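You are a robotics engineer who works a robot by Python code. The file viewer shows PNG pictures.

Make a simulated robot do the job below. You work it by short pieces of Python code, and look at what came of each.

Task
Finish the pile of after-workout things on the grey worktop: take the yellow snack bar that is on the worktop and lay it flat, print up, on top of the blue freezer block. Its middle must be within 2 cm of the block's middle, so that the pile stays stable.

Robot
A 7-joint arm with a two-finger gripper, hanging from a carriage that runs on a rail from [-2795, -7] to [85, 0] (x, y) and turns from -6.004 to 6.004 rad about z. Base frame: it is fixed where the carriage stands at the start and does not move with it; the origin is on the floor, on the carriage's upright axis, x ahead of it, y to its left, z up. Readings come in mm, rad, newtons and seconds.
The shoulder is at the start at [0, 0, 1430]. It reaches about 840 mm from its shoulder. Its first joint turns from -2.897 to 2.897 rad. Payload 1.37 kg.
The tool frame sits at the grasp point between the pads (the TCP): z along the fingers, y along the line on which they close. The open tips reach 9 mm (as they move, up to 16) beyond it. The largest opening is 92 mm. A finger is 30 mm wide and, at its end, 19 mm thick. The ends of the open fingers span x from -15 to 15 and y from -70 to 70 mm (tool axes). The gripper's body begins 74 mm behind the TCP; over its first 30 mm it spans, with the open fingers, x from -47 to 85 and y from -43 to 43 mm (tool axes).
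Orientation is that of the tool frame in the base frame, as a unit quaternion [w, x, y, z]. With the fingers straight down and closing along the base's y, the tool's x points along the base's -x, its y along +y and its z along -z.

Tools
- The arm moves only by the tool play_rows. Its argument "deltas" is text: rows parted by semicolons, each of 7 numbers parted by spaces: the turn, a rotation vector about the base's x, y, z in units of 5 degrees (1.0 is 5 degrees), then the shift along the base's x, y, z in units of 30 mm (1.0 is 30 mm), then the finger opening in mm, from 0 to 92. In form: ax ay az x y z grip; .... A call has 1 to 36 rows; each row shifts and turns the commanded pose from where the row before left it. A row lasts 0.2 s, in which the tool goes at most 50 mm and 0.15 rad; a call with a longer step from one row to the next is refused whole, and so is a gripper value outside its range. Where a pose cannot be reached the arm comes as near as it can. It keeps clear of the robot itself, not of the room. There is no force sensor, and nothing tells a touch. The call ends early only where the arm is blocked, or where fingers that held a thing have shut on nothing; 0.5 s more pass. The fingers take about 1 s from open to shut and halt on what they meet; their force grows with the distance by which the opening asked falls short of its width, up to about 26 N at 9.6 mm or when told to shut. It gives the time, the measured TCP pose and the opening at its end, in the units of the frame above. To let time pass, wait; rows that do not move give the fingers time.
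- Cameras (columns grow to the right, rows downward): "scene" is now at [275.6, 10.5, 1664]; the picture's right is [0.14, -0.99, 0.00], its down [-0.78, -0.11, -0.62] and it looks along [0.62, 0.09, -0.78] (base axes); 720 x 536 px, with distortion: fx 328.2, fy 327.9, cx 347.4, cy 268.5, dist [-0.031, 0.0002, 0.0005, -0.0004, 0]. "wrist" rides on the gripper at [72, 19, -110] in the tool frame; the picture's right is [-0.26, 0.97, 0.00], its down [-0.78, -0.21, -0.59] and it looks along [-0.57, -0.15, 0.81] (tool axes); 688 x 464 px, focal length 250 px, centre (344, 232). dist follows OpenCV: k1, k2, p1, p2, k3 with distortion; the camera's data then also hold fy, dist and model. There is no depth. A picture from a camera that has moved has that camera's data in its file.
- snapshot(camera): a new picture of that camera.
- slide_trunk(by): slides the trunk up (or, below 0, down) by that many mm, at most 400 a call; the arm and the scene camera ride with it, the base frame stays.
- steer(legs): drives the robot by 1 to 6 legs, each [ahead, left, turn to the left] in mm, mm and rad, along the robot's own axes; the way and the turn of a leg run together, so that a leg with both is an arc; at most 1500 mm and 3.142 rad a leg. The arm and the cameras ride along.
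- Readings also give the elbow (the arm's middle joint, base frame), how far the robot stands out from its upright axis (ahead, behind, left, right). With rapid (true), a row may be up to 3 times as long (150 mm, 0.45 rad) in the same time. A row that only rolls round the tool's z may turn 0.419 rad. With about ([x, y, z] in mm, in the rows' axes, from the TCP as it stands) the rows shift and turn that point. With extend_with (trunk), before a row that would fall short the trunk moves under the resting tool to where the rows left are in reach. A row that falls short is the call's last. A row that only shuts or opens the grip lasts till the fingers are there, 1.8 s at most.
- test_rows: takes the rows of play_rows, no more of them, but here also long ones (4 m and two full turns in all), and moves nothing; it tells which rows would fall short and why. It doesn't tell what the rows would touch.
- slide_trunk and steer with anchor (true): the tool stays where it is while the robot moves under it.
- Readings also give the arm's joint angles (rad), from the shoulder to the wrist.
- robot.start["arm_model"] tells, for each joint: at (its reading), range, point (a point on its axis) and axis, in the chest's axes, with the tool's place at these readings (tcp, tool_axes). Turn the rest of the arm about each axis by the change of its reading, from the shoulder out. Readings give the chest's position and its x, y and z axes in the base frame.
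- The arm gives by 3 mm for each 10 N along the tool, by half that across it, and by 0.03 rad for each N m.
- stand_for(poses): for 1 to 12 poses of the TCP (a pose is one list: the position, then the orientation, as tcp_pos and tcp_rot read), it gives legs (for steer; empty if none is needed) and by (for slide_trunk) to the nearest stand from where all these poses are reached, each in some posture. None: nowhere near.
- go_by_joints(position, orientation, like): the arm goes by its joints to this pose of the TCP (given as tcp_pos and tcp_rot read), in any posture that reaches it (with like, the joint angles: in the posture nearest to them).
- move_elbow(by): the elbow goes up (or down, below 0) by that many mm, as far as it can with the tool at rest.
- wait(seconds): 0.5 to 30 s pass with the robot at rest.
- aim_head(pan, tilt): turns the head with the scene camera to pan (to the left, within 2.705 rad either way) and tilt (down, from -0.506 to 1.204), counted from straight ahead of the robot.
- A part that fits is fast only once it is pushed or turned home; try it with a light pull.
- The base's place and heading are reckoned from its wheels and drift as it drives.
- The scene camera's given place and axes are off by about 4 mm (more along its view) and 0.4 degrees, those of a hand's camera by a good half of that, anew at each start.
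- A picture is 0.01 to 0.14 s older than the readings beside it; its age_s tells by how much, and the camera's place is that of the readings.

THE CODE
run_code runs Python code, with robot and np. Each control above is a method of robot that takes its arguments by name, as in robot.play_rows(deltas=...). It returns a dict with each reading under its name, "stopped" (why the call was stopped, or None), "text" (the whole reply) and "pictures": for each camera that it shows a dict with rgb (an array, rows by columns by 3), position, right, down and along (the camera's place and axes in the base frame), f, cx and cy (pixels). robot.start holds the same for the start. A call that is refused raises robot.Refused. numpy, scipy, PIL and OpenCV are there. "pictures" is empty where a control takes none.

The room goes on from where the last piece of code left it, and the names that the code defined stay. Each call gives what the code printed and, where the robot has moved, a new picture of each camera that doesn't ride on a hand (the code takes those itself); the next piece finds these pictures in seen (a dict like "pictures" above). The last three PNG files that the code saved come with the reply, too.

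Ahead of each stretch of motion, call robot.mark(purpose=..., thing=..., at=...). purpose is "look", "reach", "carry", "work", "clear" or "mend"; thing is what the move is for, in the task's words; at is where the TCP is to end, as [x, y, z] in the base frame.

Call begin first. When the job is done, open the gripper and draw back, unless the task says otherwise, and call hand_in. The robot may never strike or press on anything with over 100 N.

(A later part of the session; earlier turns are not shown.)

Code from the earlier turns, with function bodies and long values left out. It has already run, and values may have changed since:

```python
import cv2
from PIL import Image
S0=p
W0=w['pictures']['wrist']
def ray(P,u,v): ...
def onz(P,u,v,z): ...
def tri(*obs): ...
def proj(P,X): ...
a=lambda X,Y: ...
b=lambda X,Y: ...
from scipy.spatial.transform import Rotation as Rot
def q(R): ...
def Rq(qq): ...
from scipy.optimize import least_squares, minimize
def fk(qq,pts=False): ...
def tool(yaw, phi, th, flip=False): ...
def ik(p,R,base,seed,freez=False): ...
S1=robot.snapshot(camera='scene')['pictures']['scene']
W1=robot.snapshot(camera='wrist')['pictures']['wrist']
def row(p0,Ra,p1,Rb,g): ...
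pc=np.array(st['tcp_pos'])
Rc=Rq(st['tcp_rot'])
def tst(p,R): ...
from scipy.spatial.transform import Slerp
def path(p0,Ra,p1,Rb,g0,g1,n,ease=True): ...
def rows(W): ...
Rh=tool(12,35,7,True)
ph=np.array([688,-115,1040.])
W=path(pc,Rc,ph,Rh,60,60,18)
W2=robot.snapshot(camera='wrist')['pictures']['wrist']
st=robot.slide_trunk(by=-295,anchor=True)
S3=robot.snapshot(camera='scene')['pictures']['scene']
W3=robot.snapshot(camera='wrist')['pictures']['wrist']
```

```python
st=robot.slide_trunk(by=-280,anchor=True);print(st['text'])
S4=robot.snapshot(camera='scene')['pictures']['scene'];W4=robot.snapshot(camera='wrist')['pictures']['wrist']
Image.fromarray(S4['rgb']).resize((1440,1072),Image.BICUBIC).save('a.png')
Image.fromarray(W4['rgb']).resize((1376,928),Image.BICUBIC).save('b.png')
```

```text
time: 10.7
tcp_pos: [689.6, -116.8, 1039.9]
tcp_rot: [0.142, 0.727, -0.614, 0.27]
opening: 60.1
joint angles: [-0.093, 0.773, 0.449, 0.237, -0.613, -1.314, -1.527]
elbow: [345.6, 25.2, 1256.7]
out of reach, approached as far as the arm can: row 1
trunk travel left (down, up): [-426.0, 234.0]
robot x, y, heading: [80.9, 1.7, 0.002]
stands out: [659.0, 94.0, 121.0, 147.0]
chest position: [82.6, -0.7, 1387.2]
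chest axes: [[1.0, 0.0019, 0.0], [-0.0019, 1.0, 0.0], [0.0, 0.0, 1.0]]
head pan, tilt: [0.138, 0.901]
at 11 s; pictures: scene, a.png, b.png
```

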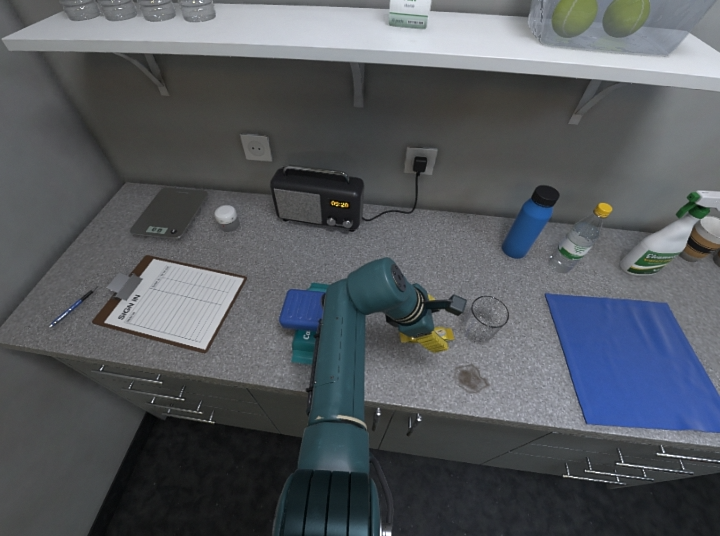

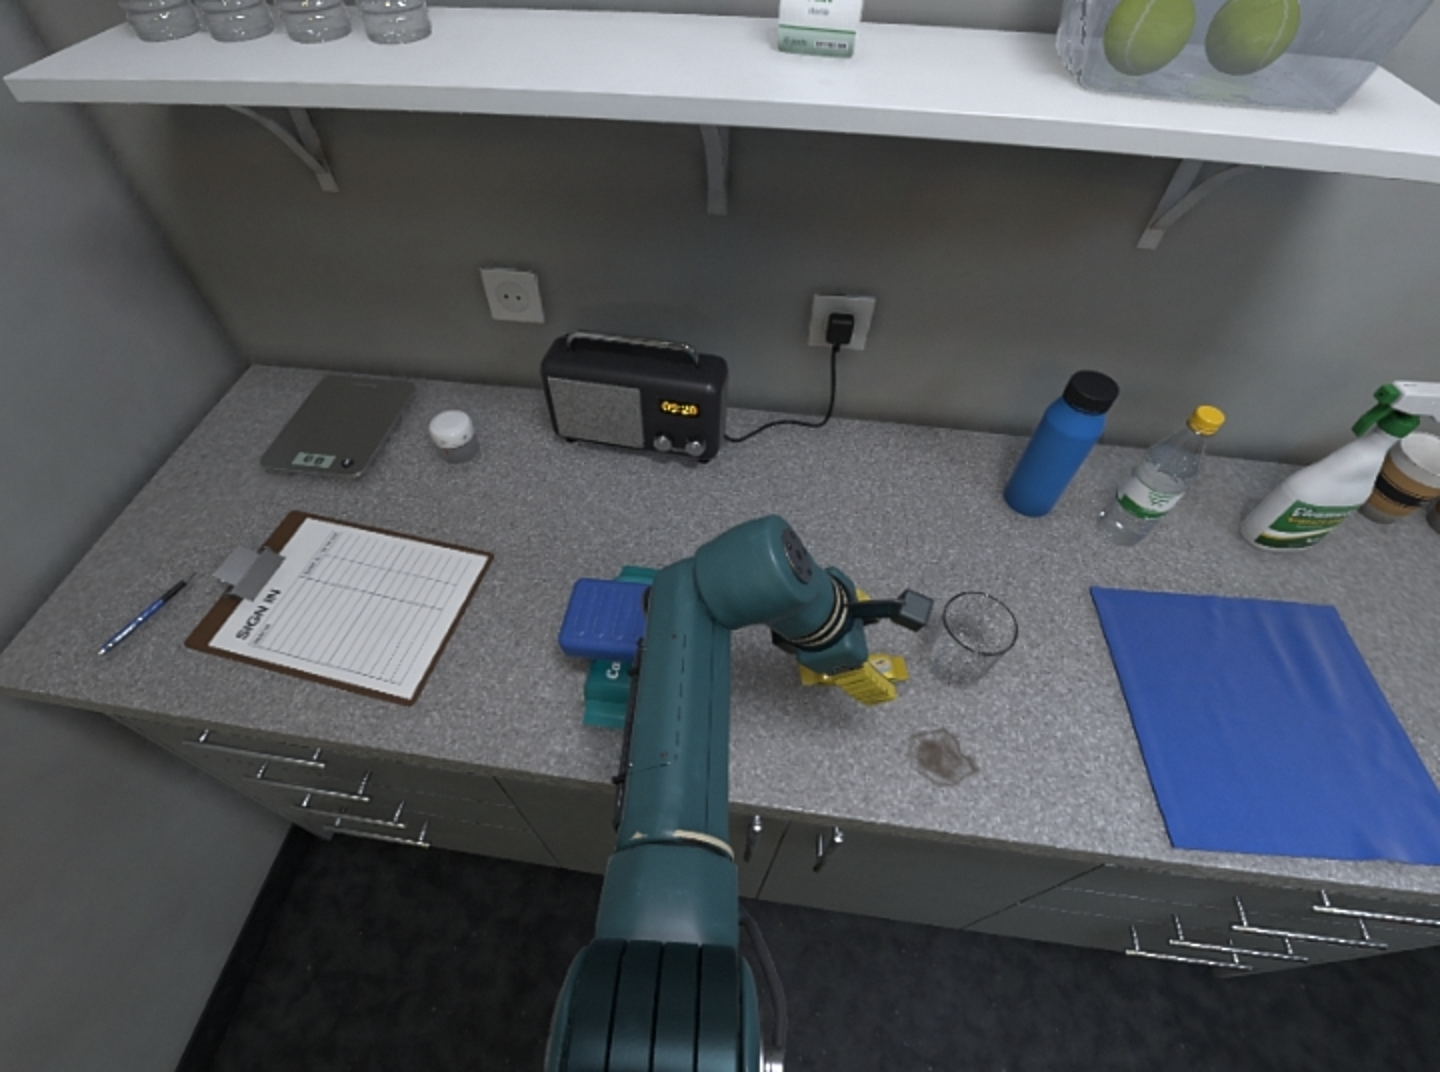

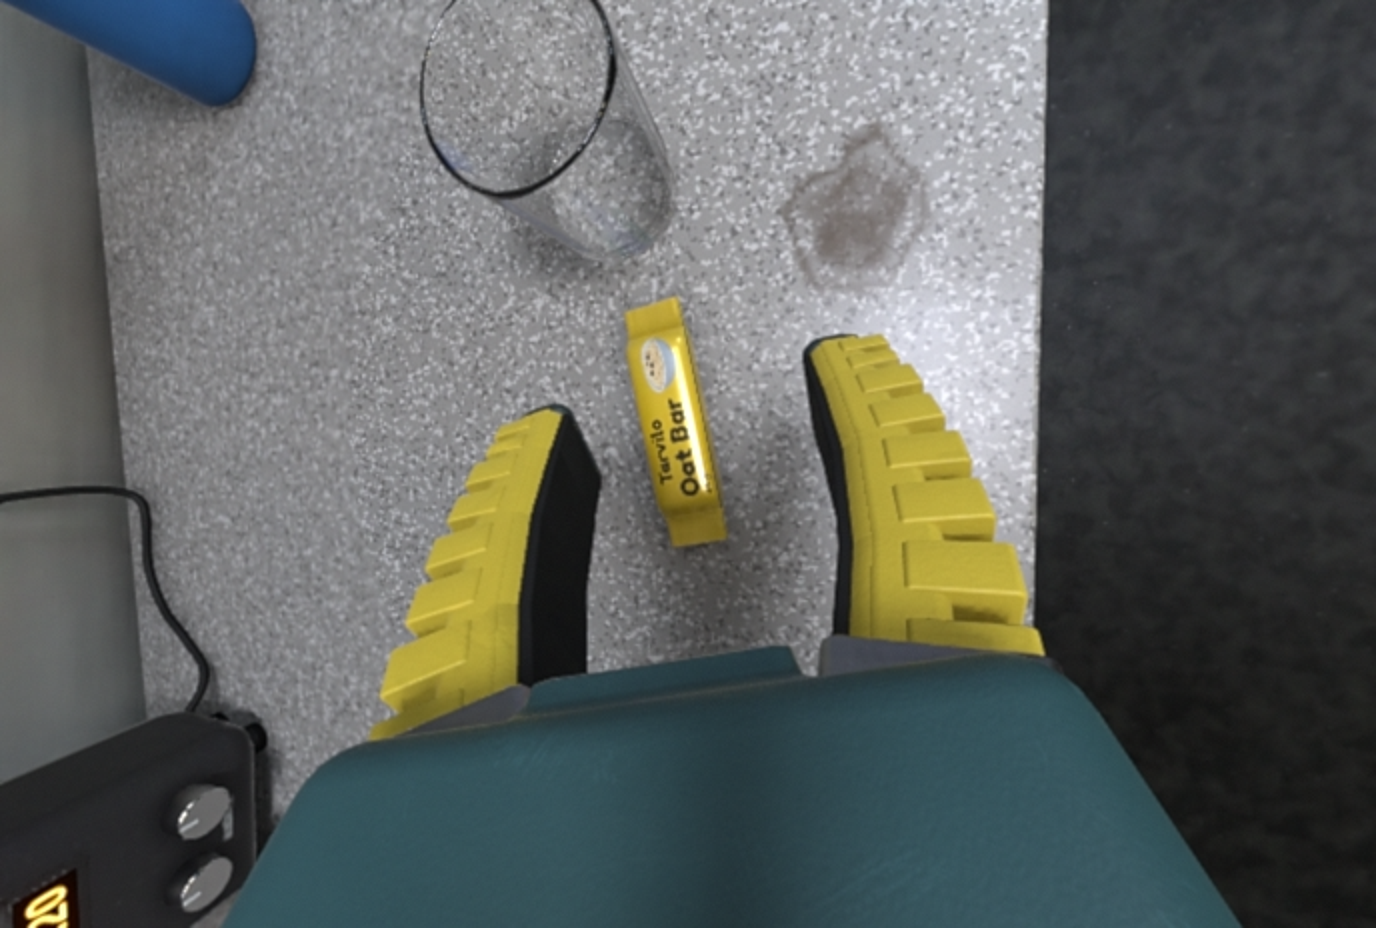

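```python
def ortho(P,z,x0,x1,y0,y1,s=1.0):
    xs=np.arange(x1,x0,-s);ys=np.arange(y1,y0,-s)
    X,Y=np.meshgrid(xs,ys,indexing='ij')
    D=np.stack([X.ravel(),Y.ravel(),np.full(X.size,z)],1)-P['position']
    x=D@P['right']/(D@P['along']);y=D@P['down']/(D@P['along'])
    if P.get('dist') is not None:
        k1,k2,p1,p2,k3=P['dist'];r2=x*x+y*y;k=1+k1*r2+k2*r2**2
        x,y=x*k+2*p1*x*y+p2*(r2+2*x*x),y*k+p1*(r2+2*y*y)+2*p2*x*y
    u=(x*P['f']+P['cx']).reshape(X.shape).astype('f4');v=(y*P.get('fy',P['f'])+P['cy']).reshape(X.shape).astype('f4')
    return cv2.remap(np.ascontiguousarray(P['rgb']),u,v,cv2.INTER_CUBIC)
def hp(I,s1,s2):
    g=I.astype('f4').mean(2);return cv2.GaussianBlur(g,(0,0),s1)-cv2.GaussianBlur(g,(0,0),s2)
def match(A,B,z,box,m=15,s1=1.2,s2=5):
    x0,x1,y0,y1=box
    t=hp(ortho(A,z,*box,.5),2*s1,2*s2);I=hp(ortho(B,z,x0-m,x1+m,y0-m,y1+m,.5),2*s1,2*s2)
    c=cv2.matchTemplate(I,t,cv2.TM_CCOEFF_NORMED);_,mx,_,(j,i)=cv2.minMaxLoc(c)
    ca=np.array([(x0+x1)/2,(y0+y1)/2,z]);cb=ca+[m-i*.5,m-j*.5,0]
    return round(mx,2),tri((A,*proj(A,ca)[0]),(B,*proj(B,cb)[0]))
for nm,A,B,box in [('W1W4',W1,W4,(590,650,-40,10)),('W0W1',W0,W1,(590,680,-10,50)),('W0W1',W0,W1,(585,615,50,200)),('W1W4 st',W1,W4,(590,680,-290,-200)),('W0W4',W0,W4,(590,680,-340,-260)),('S1W4',S1,W4,(595,690,-260,-165)),('S0W4',S0,W4,(595,690,-260,-165)),('S4W4',S4,W4,(595,690,-260,-165)),('S4W4',S4,W4,(850,950,-200,-120))]:
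    print(nm,match(A,B,912,box))
ims=[ortho(P,920,690,790,-210,-40,.25) for P in (W4,S0,S1)]
Image.fromarray(np.vstack(ims)).save('a.png')
ims=[np.hstack([ortho(P,z,670,810,20,240,.4) for P in (S0,S1,W1)]) for z in (975,985,995)]
Image.fromarray(np.vstack(ims)).save('b.png')
```

```text
W1W4 (0.16, (array([616.2, -13.2, 916.2]), [0.8, 0.8]))
W0W1 (0.94, (array([623.9,  25.1, 922.5]), [0.4, 0.4]))
W0W1 (0.89, (array([590.9, 126.4, 921.7]), [0.3, 0.3]))
W1W4 st (0.75, (array([ 636.1, -248.4,  910.3]), [1.1, 1.1]))
W0W4 (0.12, (array([ 632.8, -298.6,  914.2]), [1.2, 1.2]))
S1W4 (0.89, (array([ 635.7, -207.8,  930.4]), [0.8, 0.8]))
S0W4 (0.87, (array([ 635.1, -208.6,  927.4]), [0.7, 0.7]))
S4W4 (0.89, (array([ 636.1, -208.3,  928.5]), [1.0, 1.0]))
S4W4 (0.5, (array([ 924.8, -167.4,  878.9]), [0.6, 0.6]))
at 11 s; pictures: a.png, b.png
```

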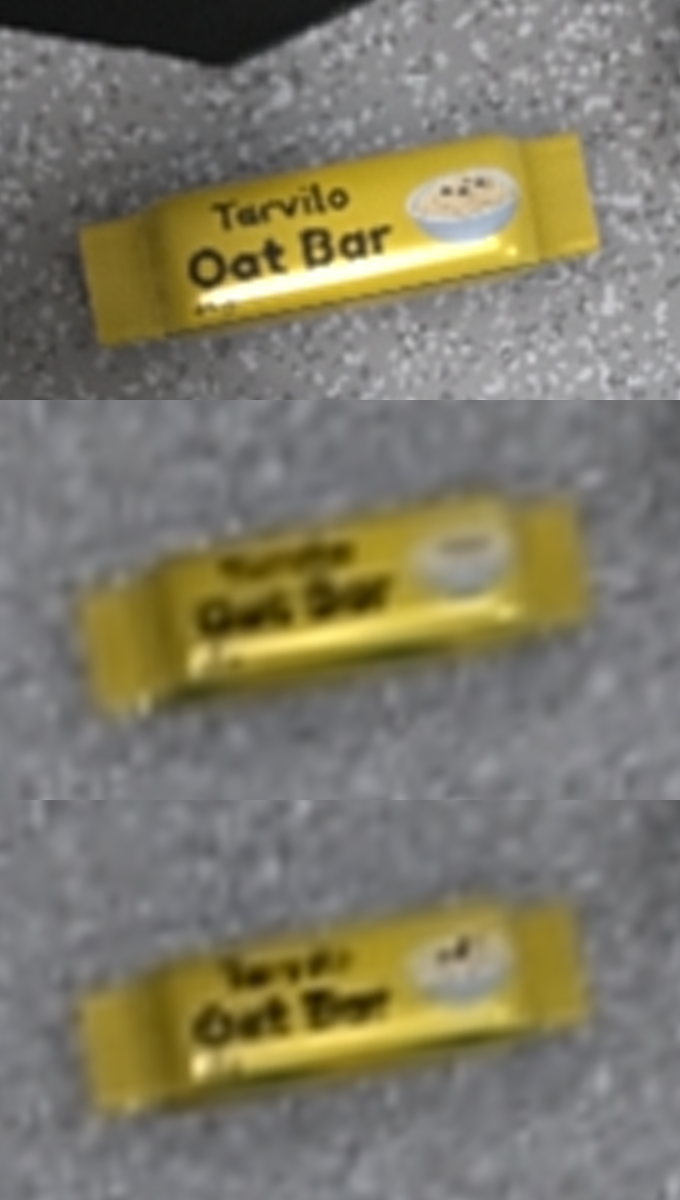

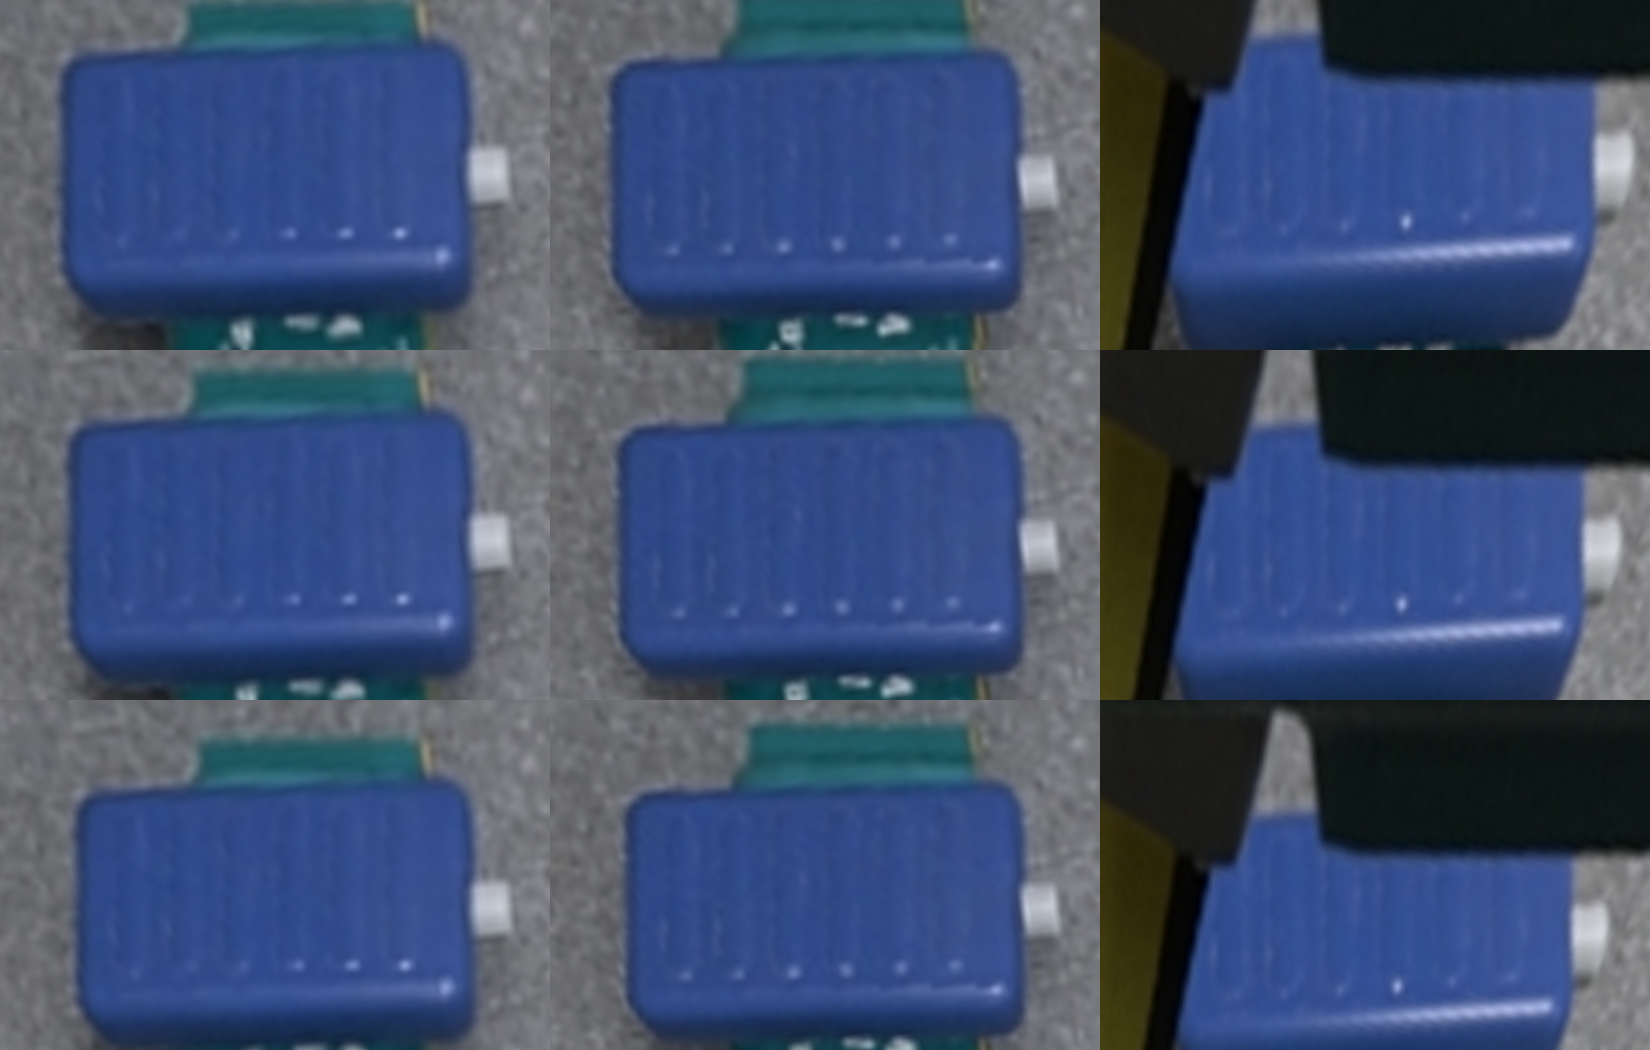

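```python
PICS=dict(S0=S0,S1=S1,S4=S4,W0=W0,W1=W1,W4=W4)
BOX=(570,1200,-800,800)
def matches(na,nb,z,s1,ps=40,m=12,thr=.55):
    A,B=PICS[na],PICS[nb]
    oa,ob=ortho(A,z,*BOX),ortho(B,z,*BOX)
    ha,hb=hp(oa,s1,s1*3.5),hp(ob,s1,s1*3.5)
    def good(o):
        o=cv2.GaussianBlur(o,(0,0),2).astype(int);return ((o.max(2)-o.min(2))<32)&(o.mean(2)>60)&(o.mean(2)<200)
    ga,gb=good(oa),good(ob);out=[]
    for i in range(m,ha.shape[0]-ps-m,20):
        for j in range(m,ha.shape[1]-ps-m,20):
            c0=np.array([BOX[1]-i-ps/2,BOX[3]-j-ps/2,z])
            if c0[0]<600 or c0[0]>1140 or c0[1]>310: continue
            if ga[i:i+ps,j:j+ps].mean()<.995 or gb[i:i+ps,j:j+ps].mean()<.995: continue
            c=cv2.matchTemplate(hb[i-m:i+ps+m,j-m:j+ps+m],ha[i:i+ps,j:j+ps],cv2.TM_CCOEFF_NORMED)
            _,mx,_,(jj,ii)=cv2.minMaxLoc(c)
            if mx<thr or not(0<ii<2*m and 0<jj<2*m): continue
            di=.5*(c[ii-1,jj]-c[ii+1,jj])/(c[ii-1,jj]-2*mx+c[ii+1,jj]);dj=.5*(c[ii,jj-1]-c[ii,jj+1])/(c[ii,jj-1]-2*mx+c[ii,jj+1])
            c1=c0+[m-ii-di,m-jj-dj,0]
            cam=lambda P,X:np.array([(X-P['position'])@P[k] for k in('right','down','along')])
            out.append((cam(A,c0),cam(B,c1)))
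    return np.array(out)
MT={}
for pr,s1 in [(('W0','W1'),1.2),(('W1','W4'),1.5),(('W0','W4'),1.5),(('S0','S1'),1.8),(('S1','S4'),1.8),(('S1','W4'),1.8),(('S4','W4'),1.8),(('S0','W4'),1.8),(('S1','W1'),1.8),(('S0','W0'),1.8)]:
    MT[pr]=matches(*pr,919,s1);print(pr,len(MT[pr]))
def corr(P,e,dp=np.zeros(6)):
    C=np.stack([P['right'],P['down'],P['along']],1);C2=Rot.from_rotvec(dp[3:]).as_matrix()@C@Rot.from_rotvec(e[3:]).as_matrix()
    Q=dict(P);Q['position']=P['position']+C@e[:3]+dp[:3];Q['right'],Q['down'],Q['along']=C2.T;return Q
def solve():
    names=list(PICS)
    def cams(x): return {n:corr(PICS[n],x[1:7] if n[0]=='S' else x[7:13],x[13+6*k:19+6*k]) for k,n in enumerate(names)}
    sig=np.r_[3,3,5,[.005]*3,1.7,1.7,2.7,[.003]*3,np.concatenate([[1.5 if n[1]=='0' else .6,.6,.4,.0007,.0007,.001] for n in names])]
    def res(x):
        C=cams(x);o=[]
        for (na,nb),mm in MT.items():
            if len(mm)==0: continue
            pp=[]
            for n,v in((na,mm[:,0]),(nb,mm[:,1])):
                P=C[n];d=v@np.stack([P['right'],P['down'],P['along']]);pp.append(P['position']+d*((x[0]-P['position'][2])/d[:,2])[:,None])
            o.append((pp[0]-pp[1])[:,:2])
        return np.concatenate(o)
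    x=np.r_[919,np.zeros(len(sig))];w=np.ones(len(res(x)))*.2
    for it in range(6):
        r=least_squares(lambda x:np.r_[(res(x)*w[:,None]).ravel()/.7,x[1:]/sig],x,x_scale=np.r_[1,sig]);x=r.x
        e=np.linalg.norm(res(x),axis=1);w=1/(1+(e/(3 if it<2 else 1))**2)
    cov=np.linalg.inv(r.jac.T@r.jac)
    print('z',x[0].round(1),'+-',np.sqrt(cov[0,0]).round(1),'med',np.median(e).round(2),'S',x[1:7].round(4),'W',x[7:13].round(4));print(x[13:].reshape(-1,6).round(4))
    return x,cams(x)
np.set_printoptions(suppress=True)
X,C=solve()
```

```text
('W0', 'W1') 73
('W1', 'W4') 16
('W0', 'W4') 4
('S0', 'S1') 808
('S1', 'S4') 713
('S1', 'W4') 282
('S4', 'W4') 259
('S0', 'W4') 263
('S1', 'W1') 30
('S0', 'W0') 73
z 916.2 +- 2.3 med 0.21 S [ 0.0282  1.3926  0.873  -0.0056 -0.0012 -0.0026] W [-0.4534  2.466   0.8019 -0.0006  0.0003 -0.0013]
[[ 0.4883  0.0324 -0.2051 -0.     -0.      0.    ]
 [-0.3446 -0.1412 -0.1063  0.0001 -0.0002  0.0001]
 [ 0.2312  0.1026  0.2917 -0.0001  0.0003 -0.    ]
 [-0.1039 -0.116  -0.0747  0.0009  0.001  -0.0009]
 [ 0.1236 -0.0451  0.092  -0.001  -0.0013  0.0004]
 [-0.0717  0.1674  0.0024 -0.0003  0.0002  0.0003]]
at 11 s; pictures: none, as the robot has not moved
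```

```python
ims=[np.hstack([ortho(C[n],z,690,790,-210,-40,.25) for n in ('W4','S1')]) for z in (924,932)]
Image.fromarray(np.vstack(ims)).save('a.png')
ims=[np.hstack([ortho(C[n],z,670,810,20,240,.4) for n in ('S0','S1','W1')]) for z in (978,984,990)]
Image.fromarray(np.vstack(ims)).save('b.png')
for n in ('S0','S1'): print(n,match(C[n],C['W4'],932,(728,750,-160,-85),m=6,s1=1,s2=4))
pc=np.array(st['tcp_pos']);Rc=Rq(st['tcp_rot'])
def tst(p,R,dz=0):
    p=np.array(p,float);z=R.as_matrix()[:,2]
    p[2]=st['chest position'][2]+223*z[2]+dz
    w=p-223*z-st['chest position']
    return round(np.linalg.norm(w),1),robot.test_rows(deltas=rows(path(pc,Rc,p,R,60,60,16)))['text'][:170]
for yaw,phi,th in [(12,35,3),(12,35,5),(12,35,7),(12,35,9),(12,35,11),(12,35,13)]:
    print(yaw,phi,th,tst([732,-124,0],tool(yaw,phi,th,True)))
```

```text
S0 (0.73, (array([ 735.6, -121.5,  937.3]), [0.1, 0.1]))
S1 (0.77, (array([ 735.9, -121.4,  937.8]), [0.0, 0.0]))
12 35 3 (np.float64(613.5), 'would fall short: row 15 (row 15: the arm is stretched; short by 6.0 mm and 0.0 rad; another posture of the arm reaches the last pose; with extend_with the robot looks fo')
12 35 5 (np.float64(607.2), 'every row is in reach')
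12 35 7 (np.float64(601.0), 'every row is in reach')
12 35 9 (np.float64(594.9), 'every row is in reach')
12 35 11 (np.float64(588.7), 'every row is in reach')
12 35 13 (np.float64(582.7), 'every row is in reach')
at 11 s; pictures: scene, a.png, b.png
```

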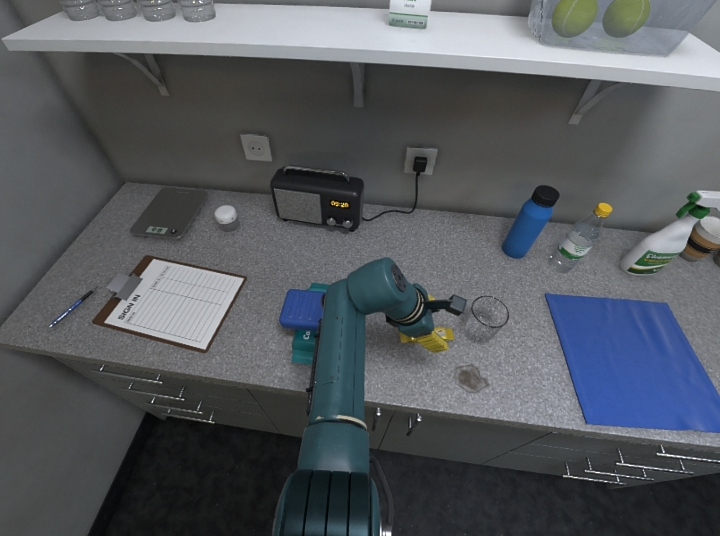

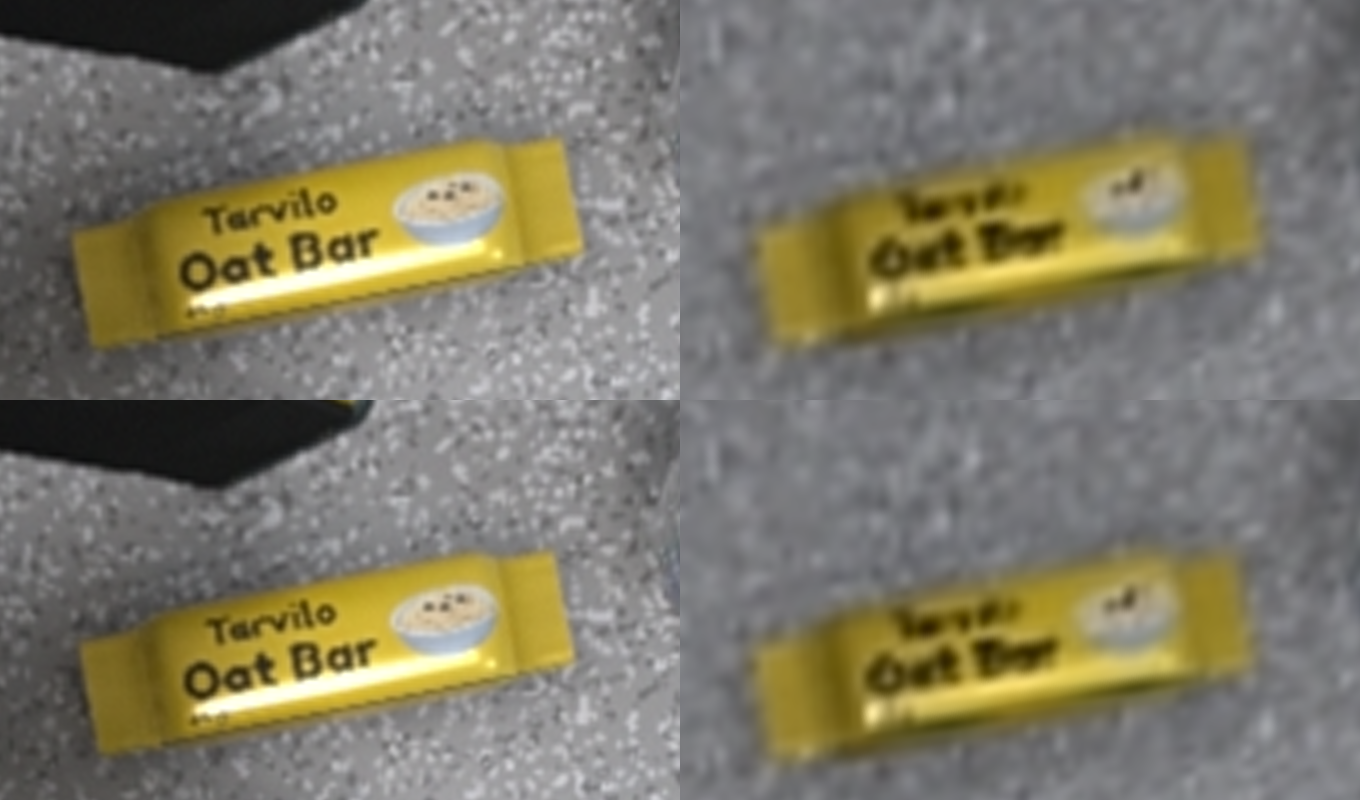

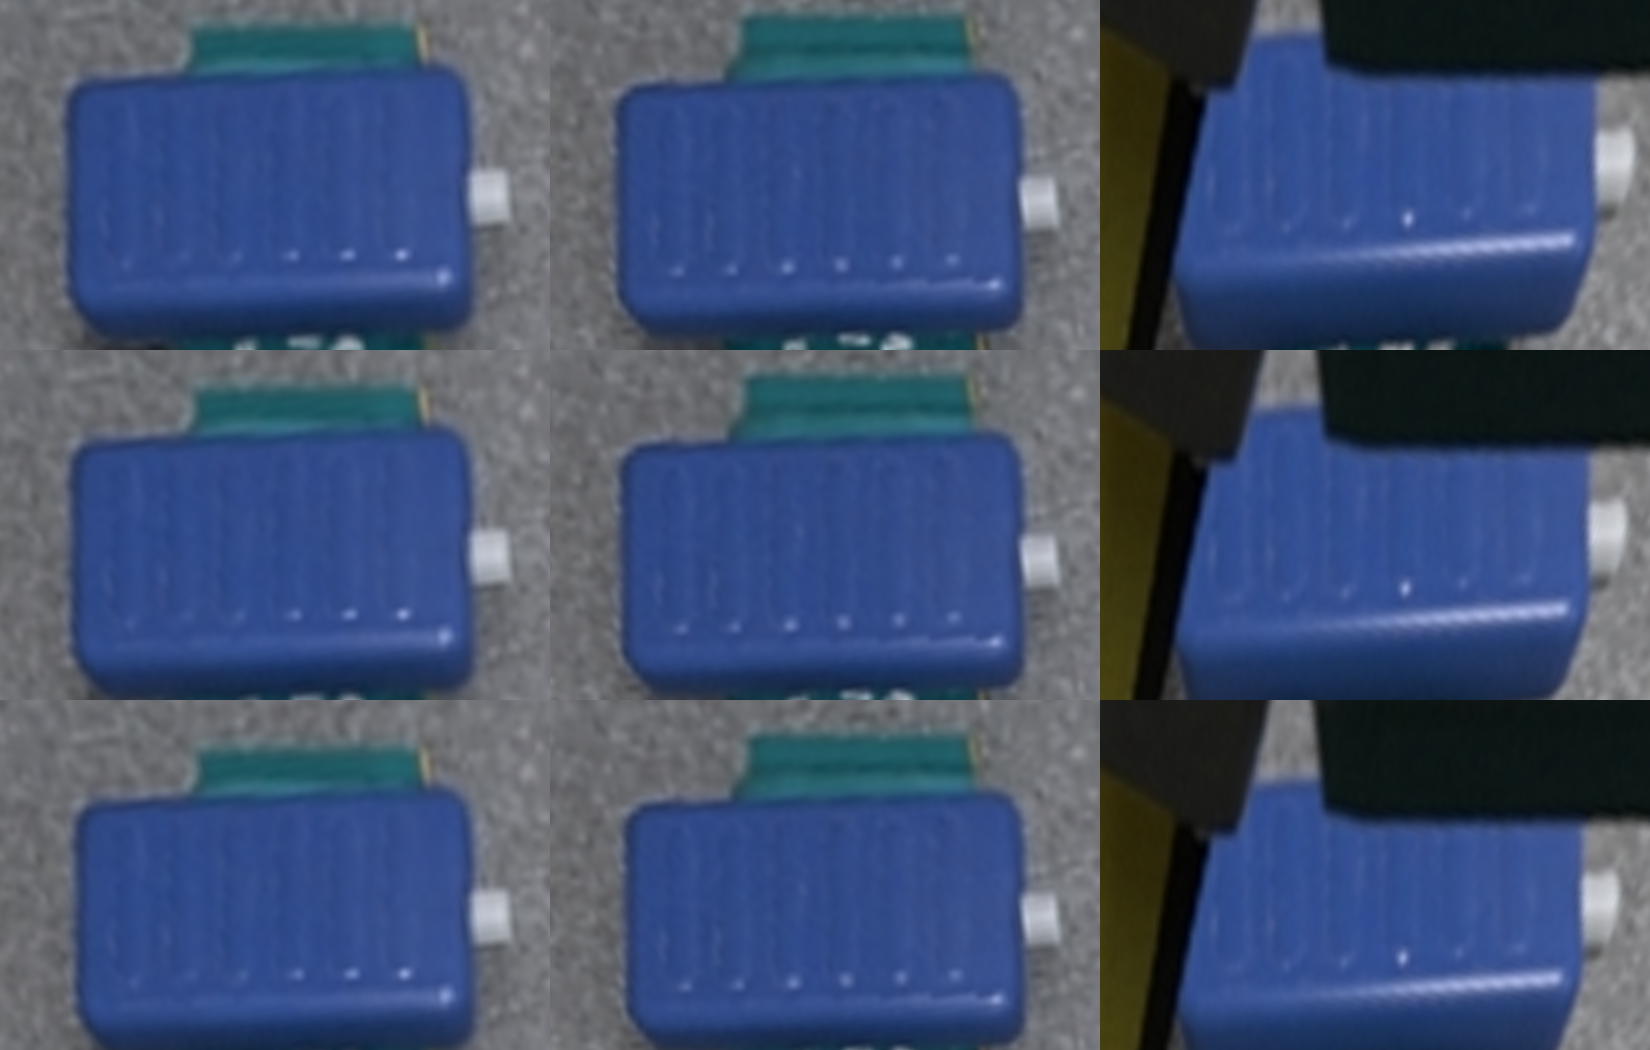

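```python
robot.mark(purpose='reach',thing='yellow snack bar',at=[729,-122,940])
st=robot.slide_trunk(by=-175,anchor=True);print(st['text'])
```

```text
time: 14.0
tcp_pos: [689.9, -116.5, 1042.4]
tcp_rot: [0.143, 0.727, -0.616, 0.269]
opening: 60.1
joint angles: [-0.094, 0.752, 0.532, 0.344, -0.595, -1.452, -1.623]
elbow: [348.9, 24.2, 1208.5]
out of reach, approached as far as the arm can: row 1
trunk travel left (down, up): [-372.0, 288.0]
robot x, y, heading: [80.9, 1.7, 0.002]
stands out: [659.0, 94.0, 121.0, 147.0]
chest position: [82.3, 1.0, 1332.3]
chest axes: [[1.0, 0.0019, 0.0], [-0.0019, 1.0, 0.0], [0.0, 0.0, 1.0]]
head pan, tilt: [0.138, 0.901]
at 14 s; pictures: scene
```

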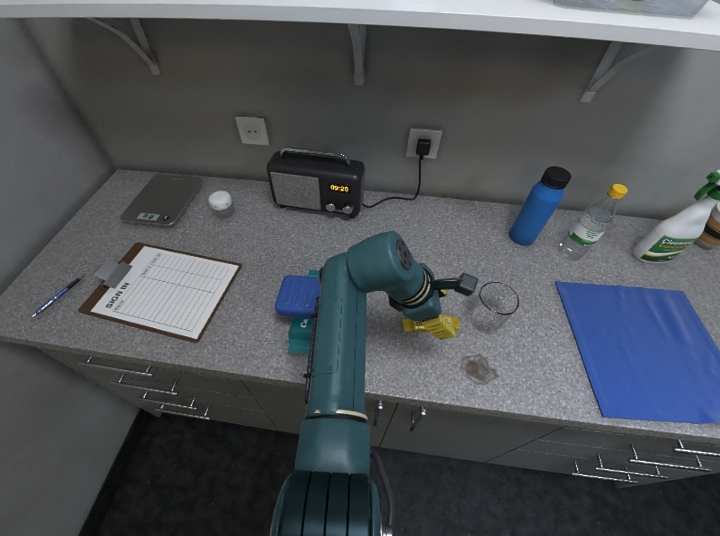

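```python
st=robot.slide_trunk(by=-170,anchor=True);print(st['text'])
S5=robot.snapshot(camera='scene')['pictures']['scene'];W5=robot.snapshot(camera='wrist')['pictures']['wrist']
Image.fromarray(S5['rgb']).resize((1440,1072),Image.BICUBIC).save('a.png')
```

```text
time: 18.1
tcp_pos: [690.6, -116.7, 1043.2]
tcp_rot: [0.142, 0.728, -0.615, 0.269]
opening: 60.1
joint angles: [-0.094, 0.826, 0.581, 0.407, -0.59, -1.607, -1.726]
elbow: [353.3, 29.1, 1156.5]
out of reach, approached as far as the arm can: row 1
trunk travel left (down, up): [-292.0, 368.0]
robot x, y, heading: [80.9, 1.7, 0.002]
stands out: [659.0, 94.0, 121.0, 147.0]
chest position: [82.0, 0.4, 1253.7]
chest axes: [[1.0, 0.0019, 0.0], [-0.0019, 1.0, 0.0], [0.0, 0.0, 1.0]]
head pan, tilt: [0.138, 0.901]
at 18 s; pictures: scene, a.png
```

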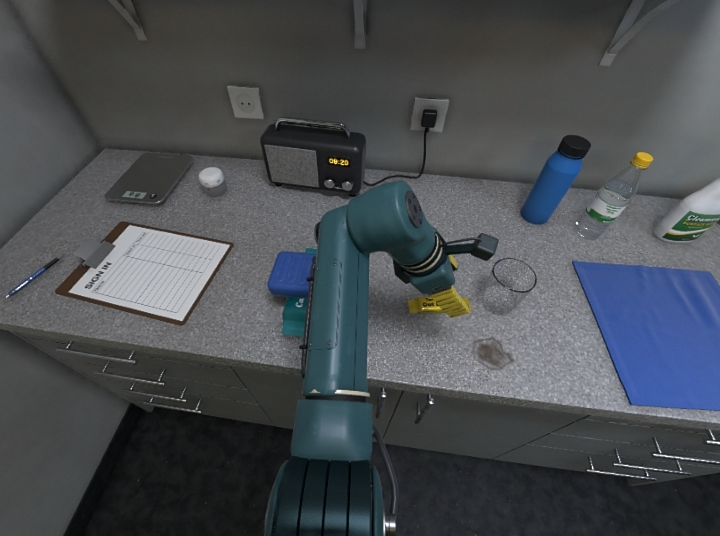

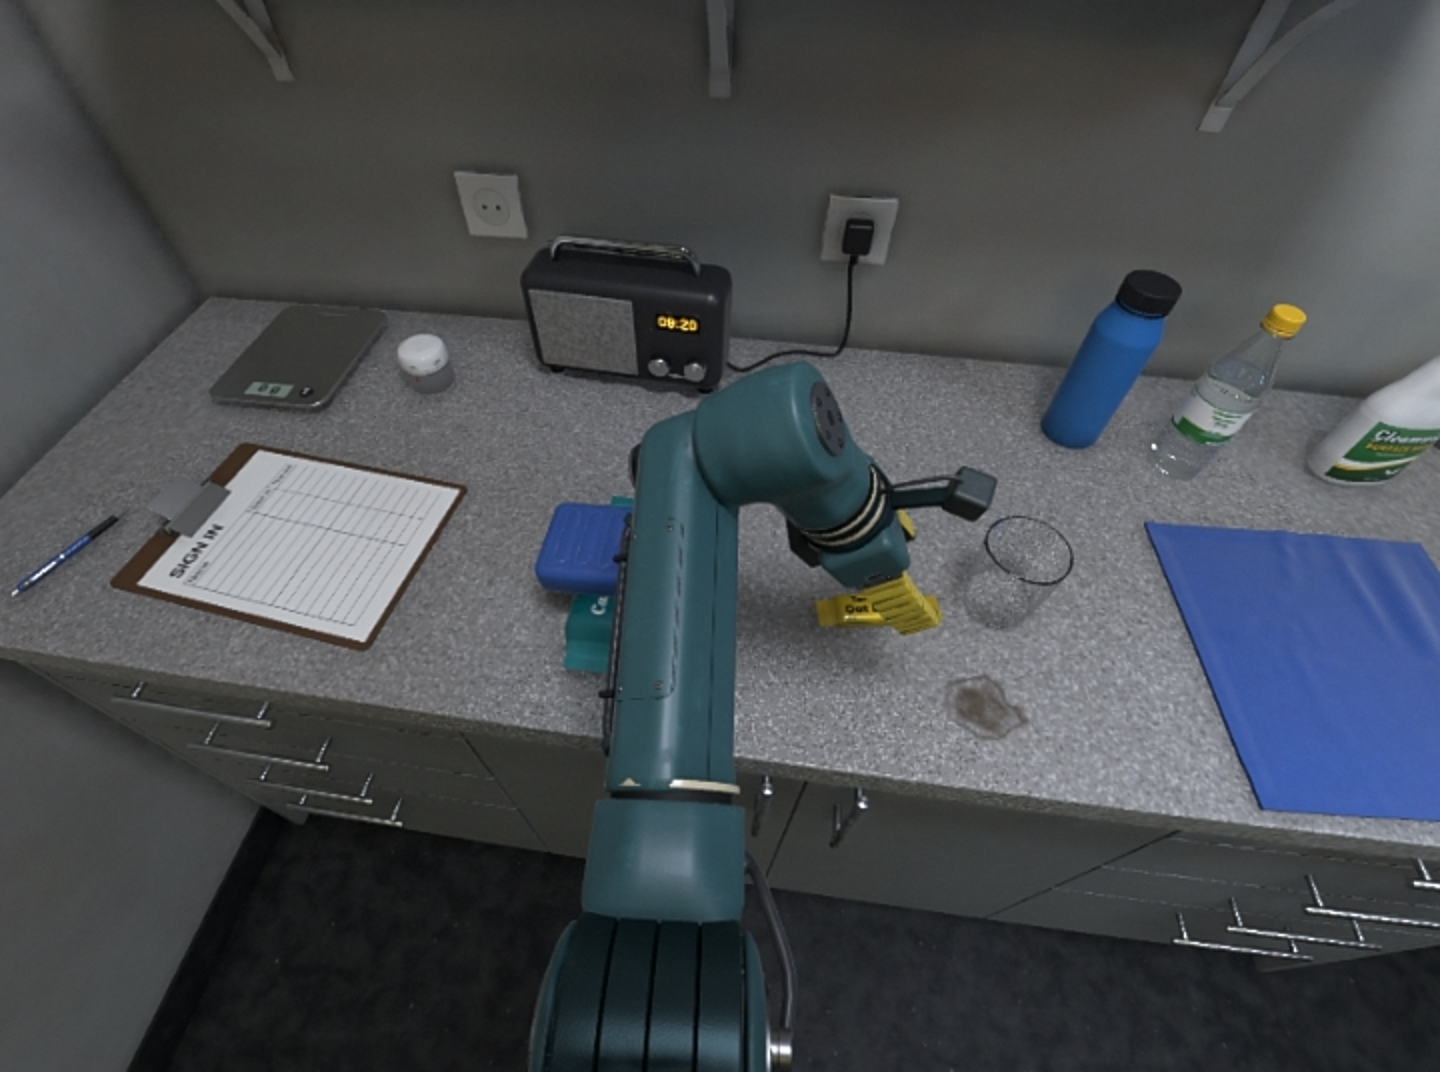

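```python
def cur(): return np.array(st['tcp_pos']),Rq(st['tcp_rot'])
Rg=tool(12.5,28,7.5,True);Mg=Rg.as_matrix()
grip_pt=np.array([-7,0,7.])   # where the pads will meet the bar, tool axes
pg=np.array([728.6,-121,0])-Mg@grip_pt;pg[2]=1040
print(pg,np.linalg.norm(pg-223*Mg[:,2]-st['chest position']))
W=path(*cur(),pg,Rg,54,54,8)
t=robot.test_rows(deltas=rows(W))['text'];print(t)
if t.startswith('every'):
    st=robot.play_rows(deltas=rows(W));print(st['text'])
    W6=robot.snapshot(camera='wrist')['pictures']['wrist']
    if np.linalg.norm(st['tcp_pos']-pg)<8:
        st=robot.slide_trunk(by=-70);print(st['text'])
    S7=robot.snapshot(camera='scene')['pictures']['scene'];W7=robot.snapshot(camera='wrist')['pictures']['wrist']
    Image.fromarray(S7['rgb'][150:420,230:590]).resize((1440,1080),Image.BICUBIC).save('a.png')
    Image.fromarray(W7['rgb']).resize((1376,928),Image.BICUBIC).save('b.png')
```

```text
[ 728.02005591 -124.0931757  1040.        ] 599.2023750053067
every row is in reach
time: 20.2
tcp_pos: [726.7, -123.1, 1038.4]
tcp_rot: [0.103, 0.744, -0.619, 0.228]
opening: 54.5
joint angles: [-0.044, 1.22, 0.241, 0.197, -0.464, -1.454, -1.702]
elbow: [386.1, 15.2, 1217.4]
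joints allow a turn about the tool's z of: [4.712, -1.222]
trunk travel left (down, up): [-292.0, 368.0]
robot x, y, heading: [80.9, 1.7, 0.002]
stands out: [693.0, 94.0, 121.0, 162.0]
chest position: [81.8, 0.4, 1253.7]
chest axes: [[1.0, 0.0019, -0.0002], [-0.0019, 1.0, 0.0], [0.0002, 0.0, 1.0]]
head pan, tilt: [0.138, 0.901]
time: 21.5
tcp_pos: [728.4, -123.8, 970.4]
tcp_rot: [0.102, 0.744, -0.619, 0.229]
opening: 54.5
joint angles: [-0.044, 1.216, 0.187, 0.29, -0.463, -1.485, -1.717]
elbow: [386.9, 12.5, 1139.2]
trunk travel left (down, up): [-222.0, 438.0]
robot x, y, heading: [80.9, 1.7, 0.002]
stands out: [694.0, 94.0, 121.0, 162.0]
chest position: [82.4, 0.6, 1183.4]
chest axes: [[1.0, 0.0019, 0.0], [-0.0019, 1.0, 0.0], [0.0, 0.0, 1.0]]
head pan, tilt: [0.138, 0.901]
at 22 s; pictures: scene, a.png, b.png
```

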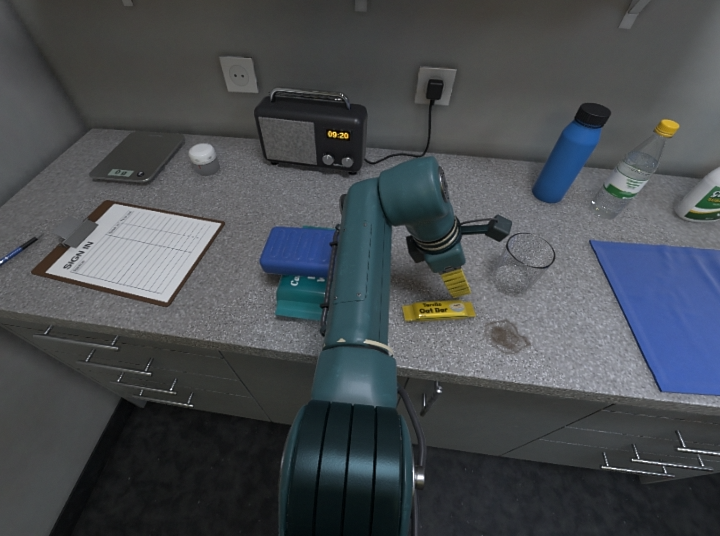

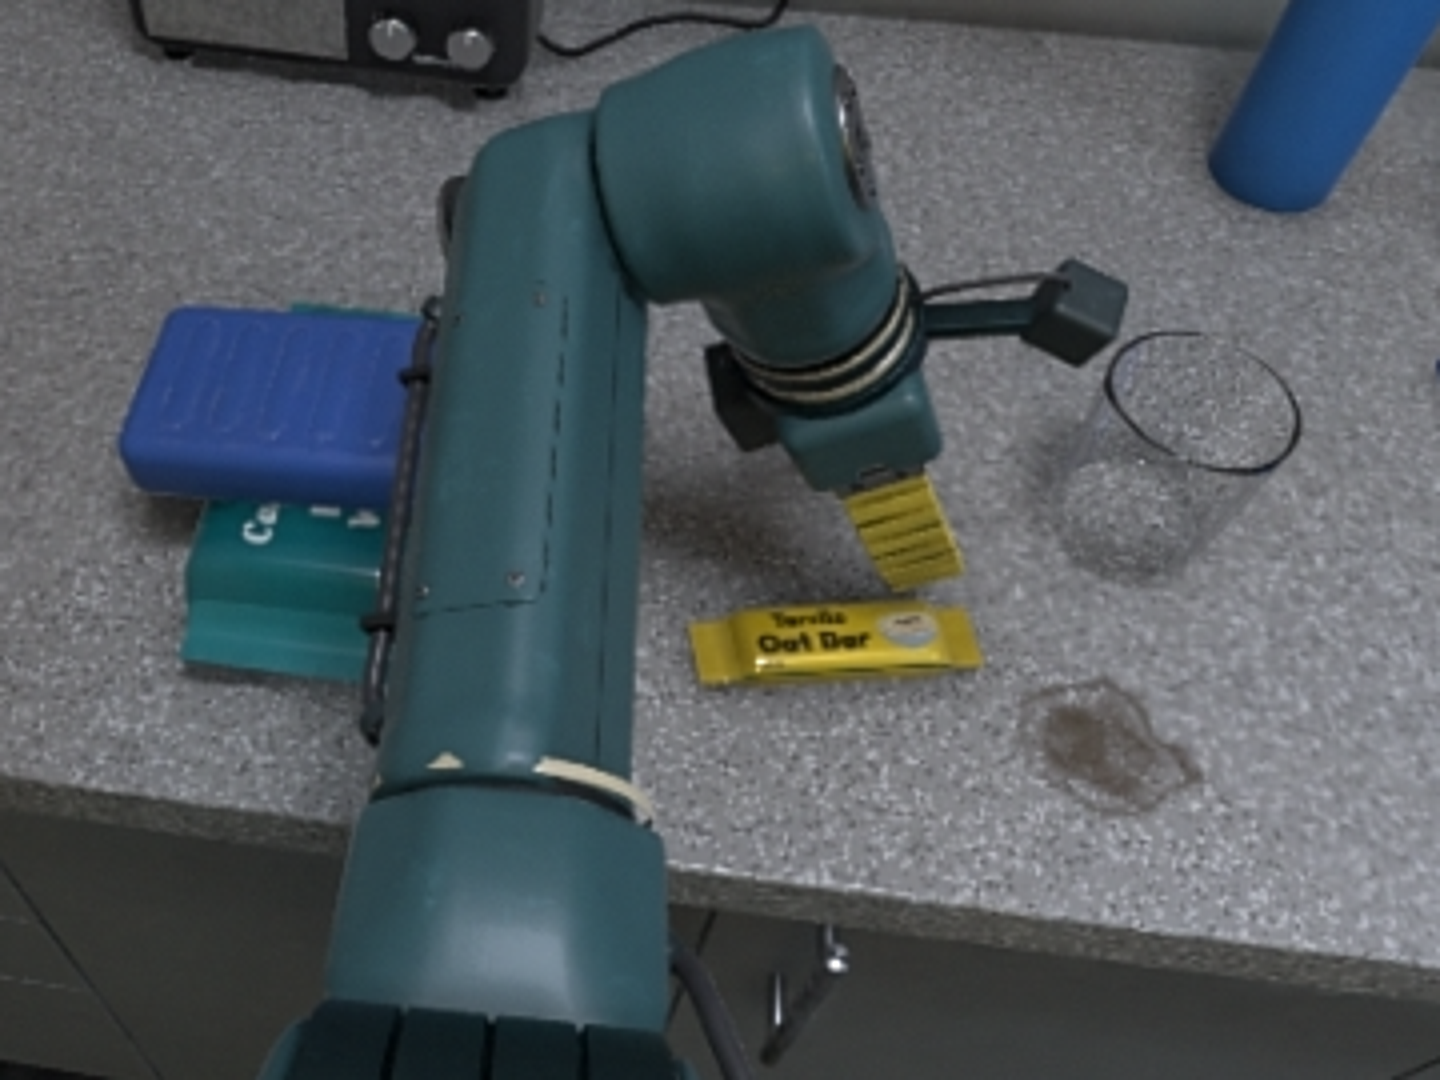

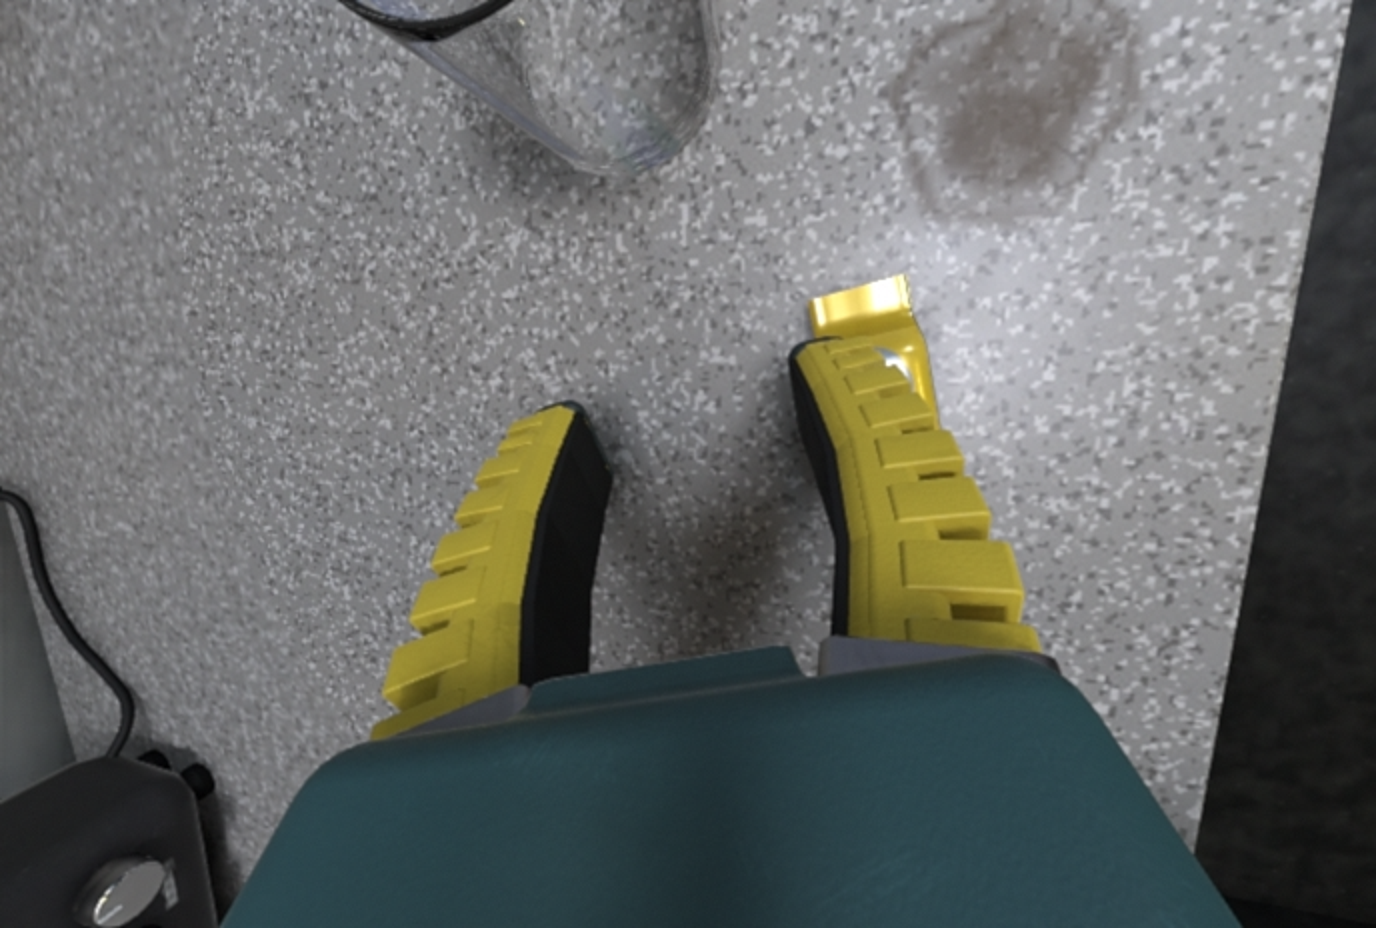

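```python
cS=lambda P:corr(P,X[1:7]);cW=lambda P:corr(P,X[7:13])
ims=[ortho(P,924,580,830,-300,0,.6) for P in (cS(S5),cW(W5),cW(W6),cS(S7),cW(W7))]
W8=robot.snapshot(camera='wrist')['pictures']['wrist'];S8=robot.snapshot(camera='scene')['pictures']['scene']
ims.append(ortho(cS(S8),924,580,830,-300,0,.6))
Image.fromarray(np.vstack([np.hstack(ims[:3]),np.hstack(ims[3:])])).save('a.png')
```

```text
at 22 s; pictures: a.png
```

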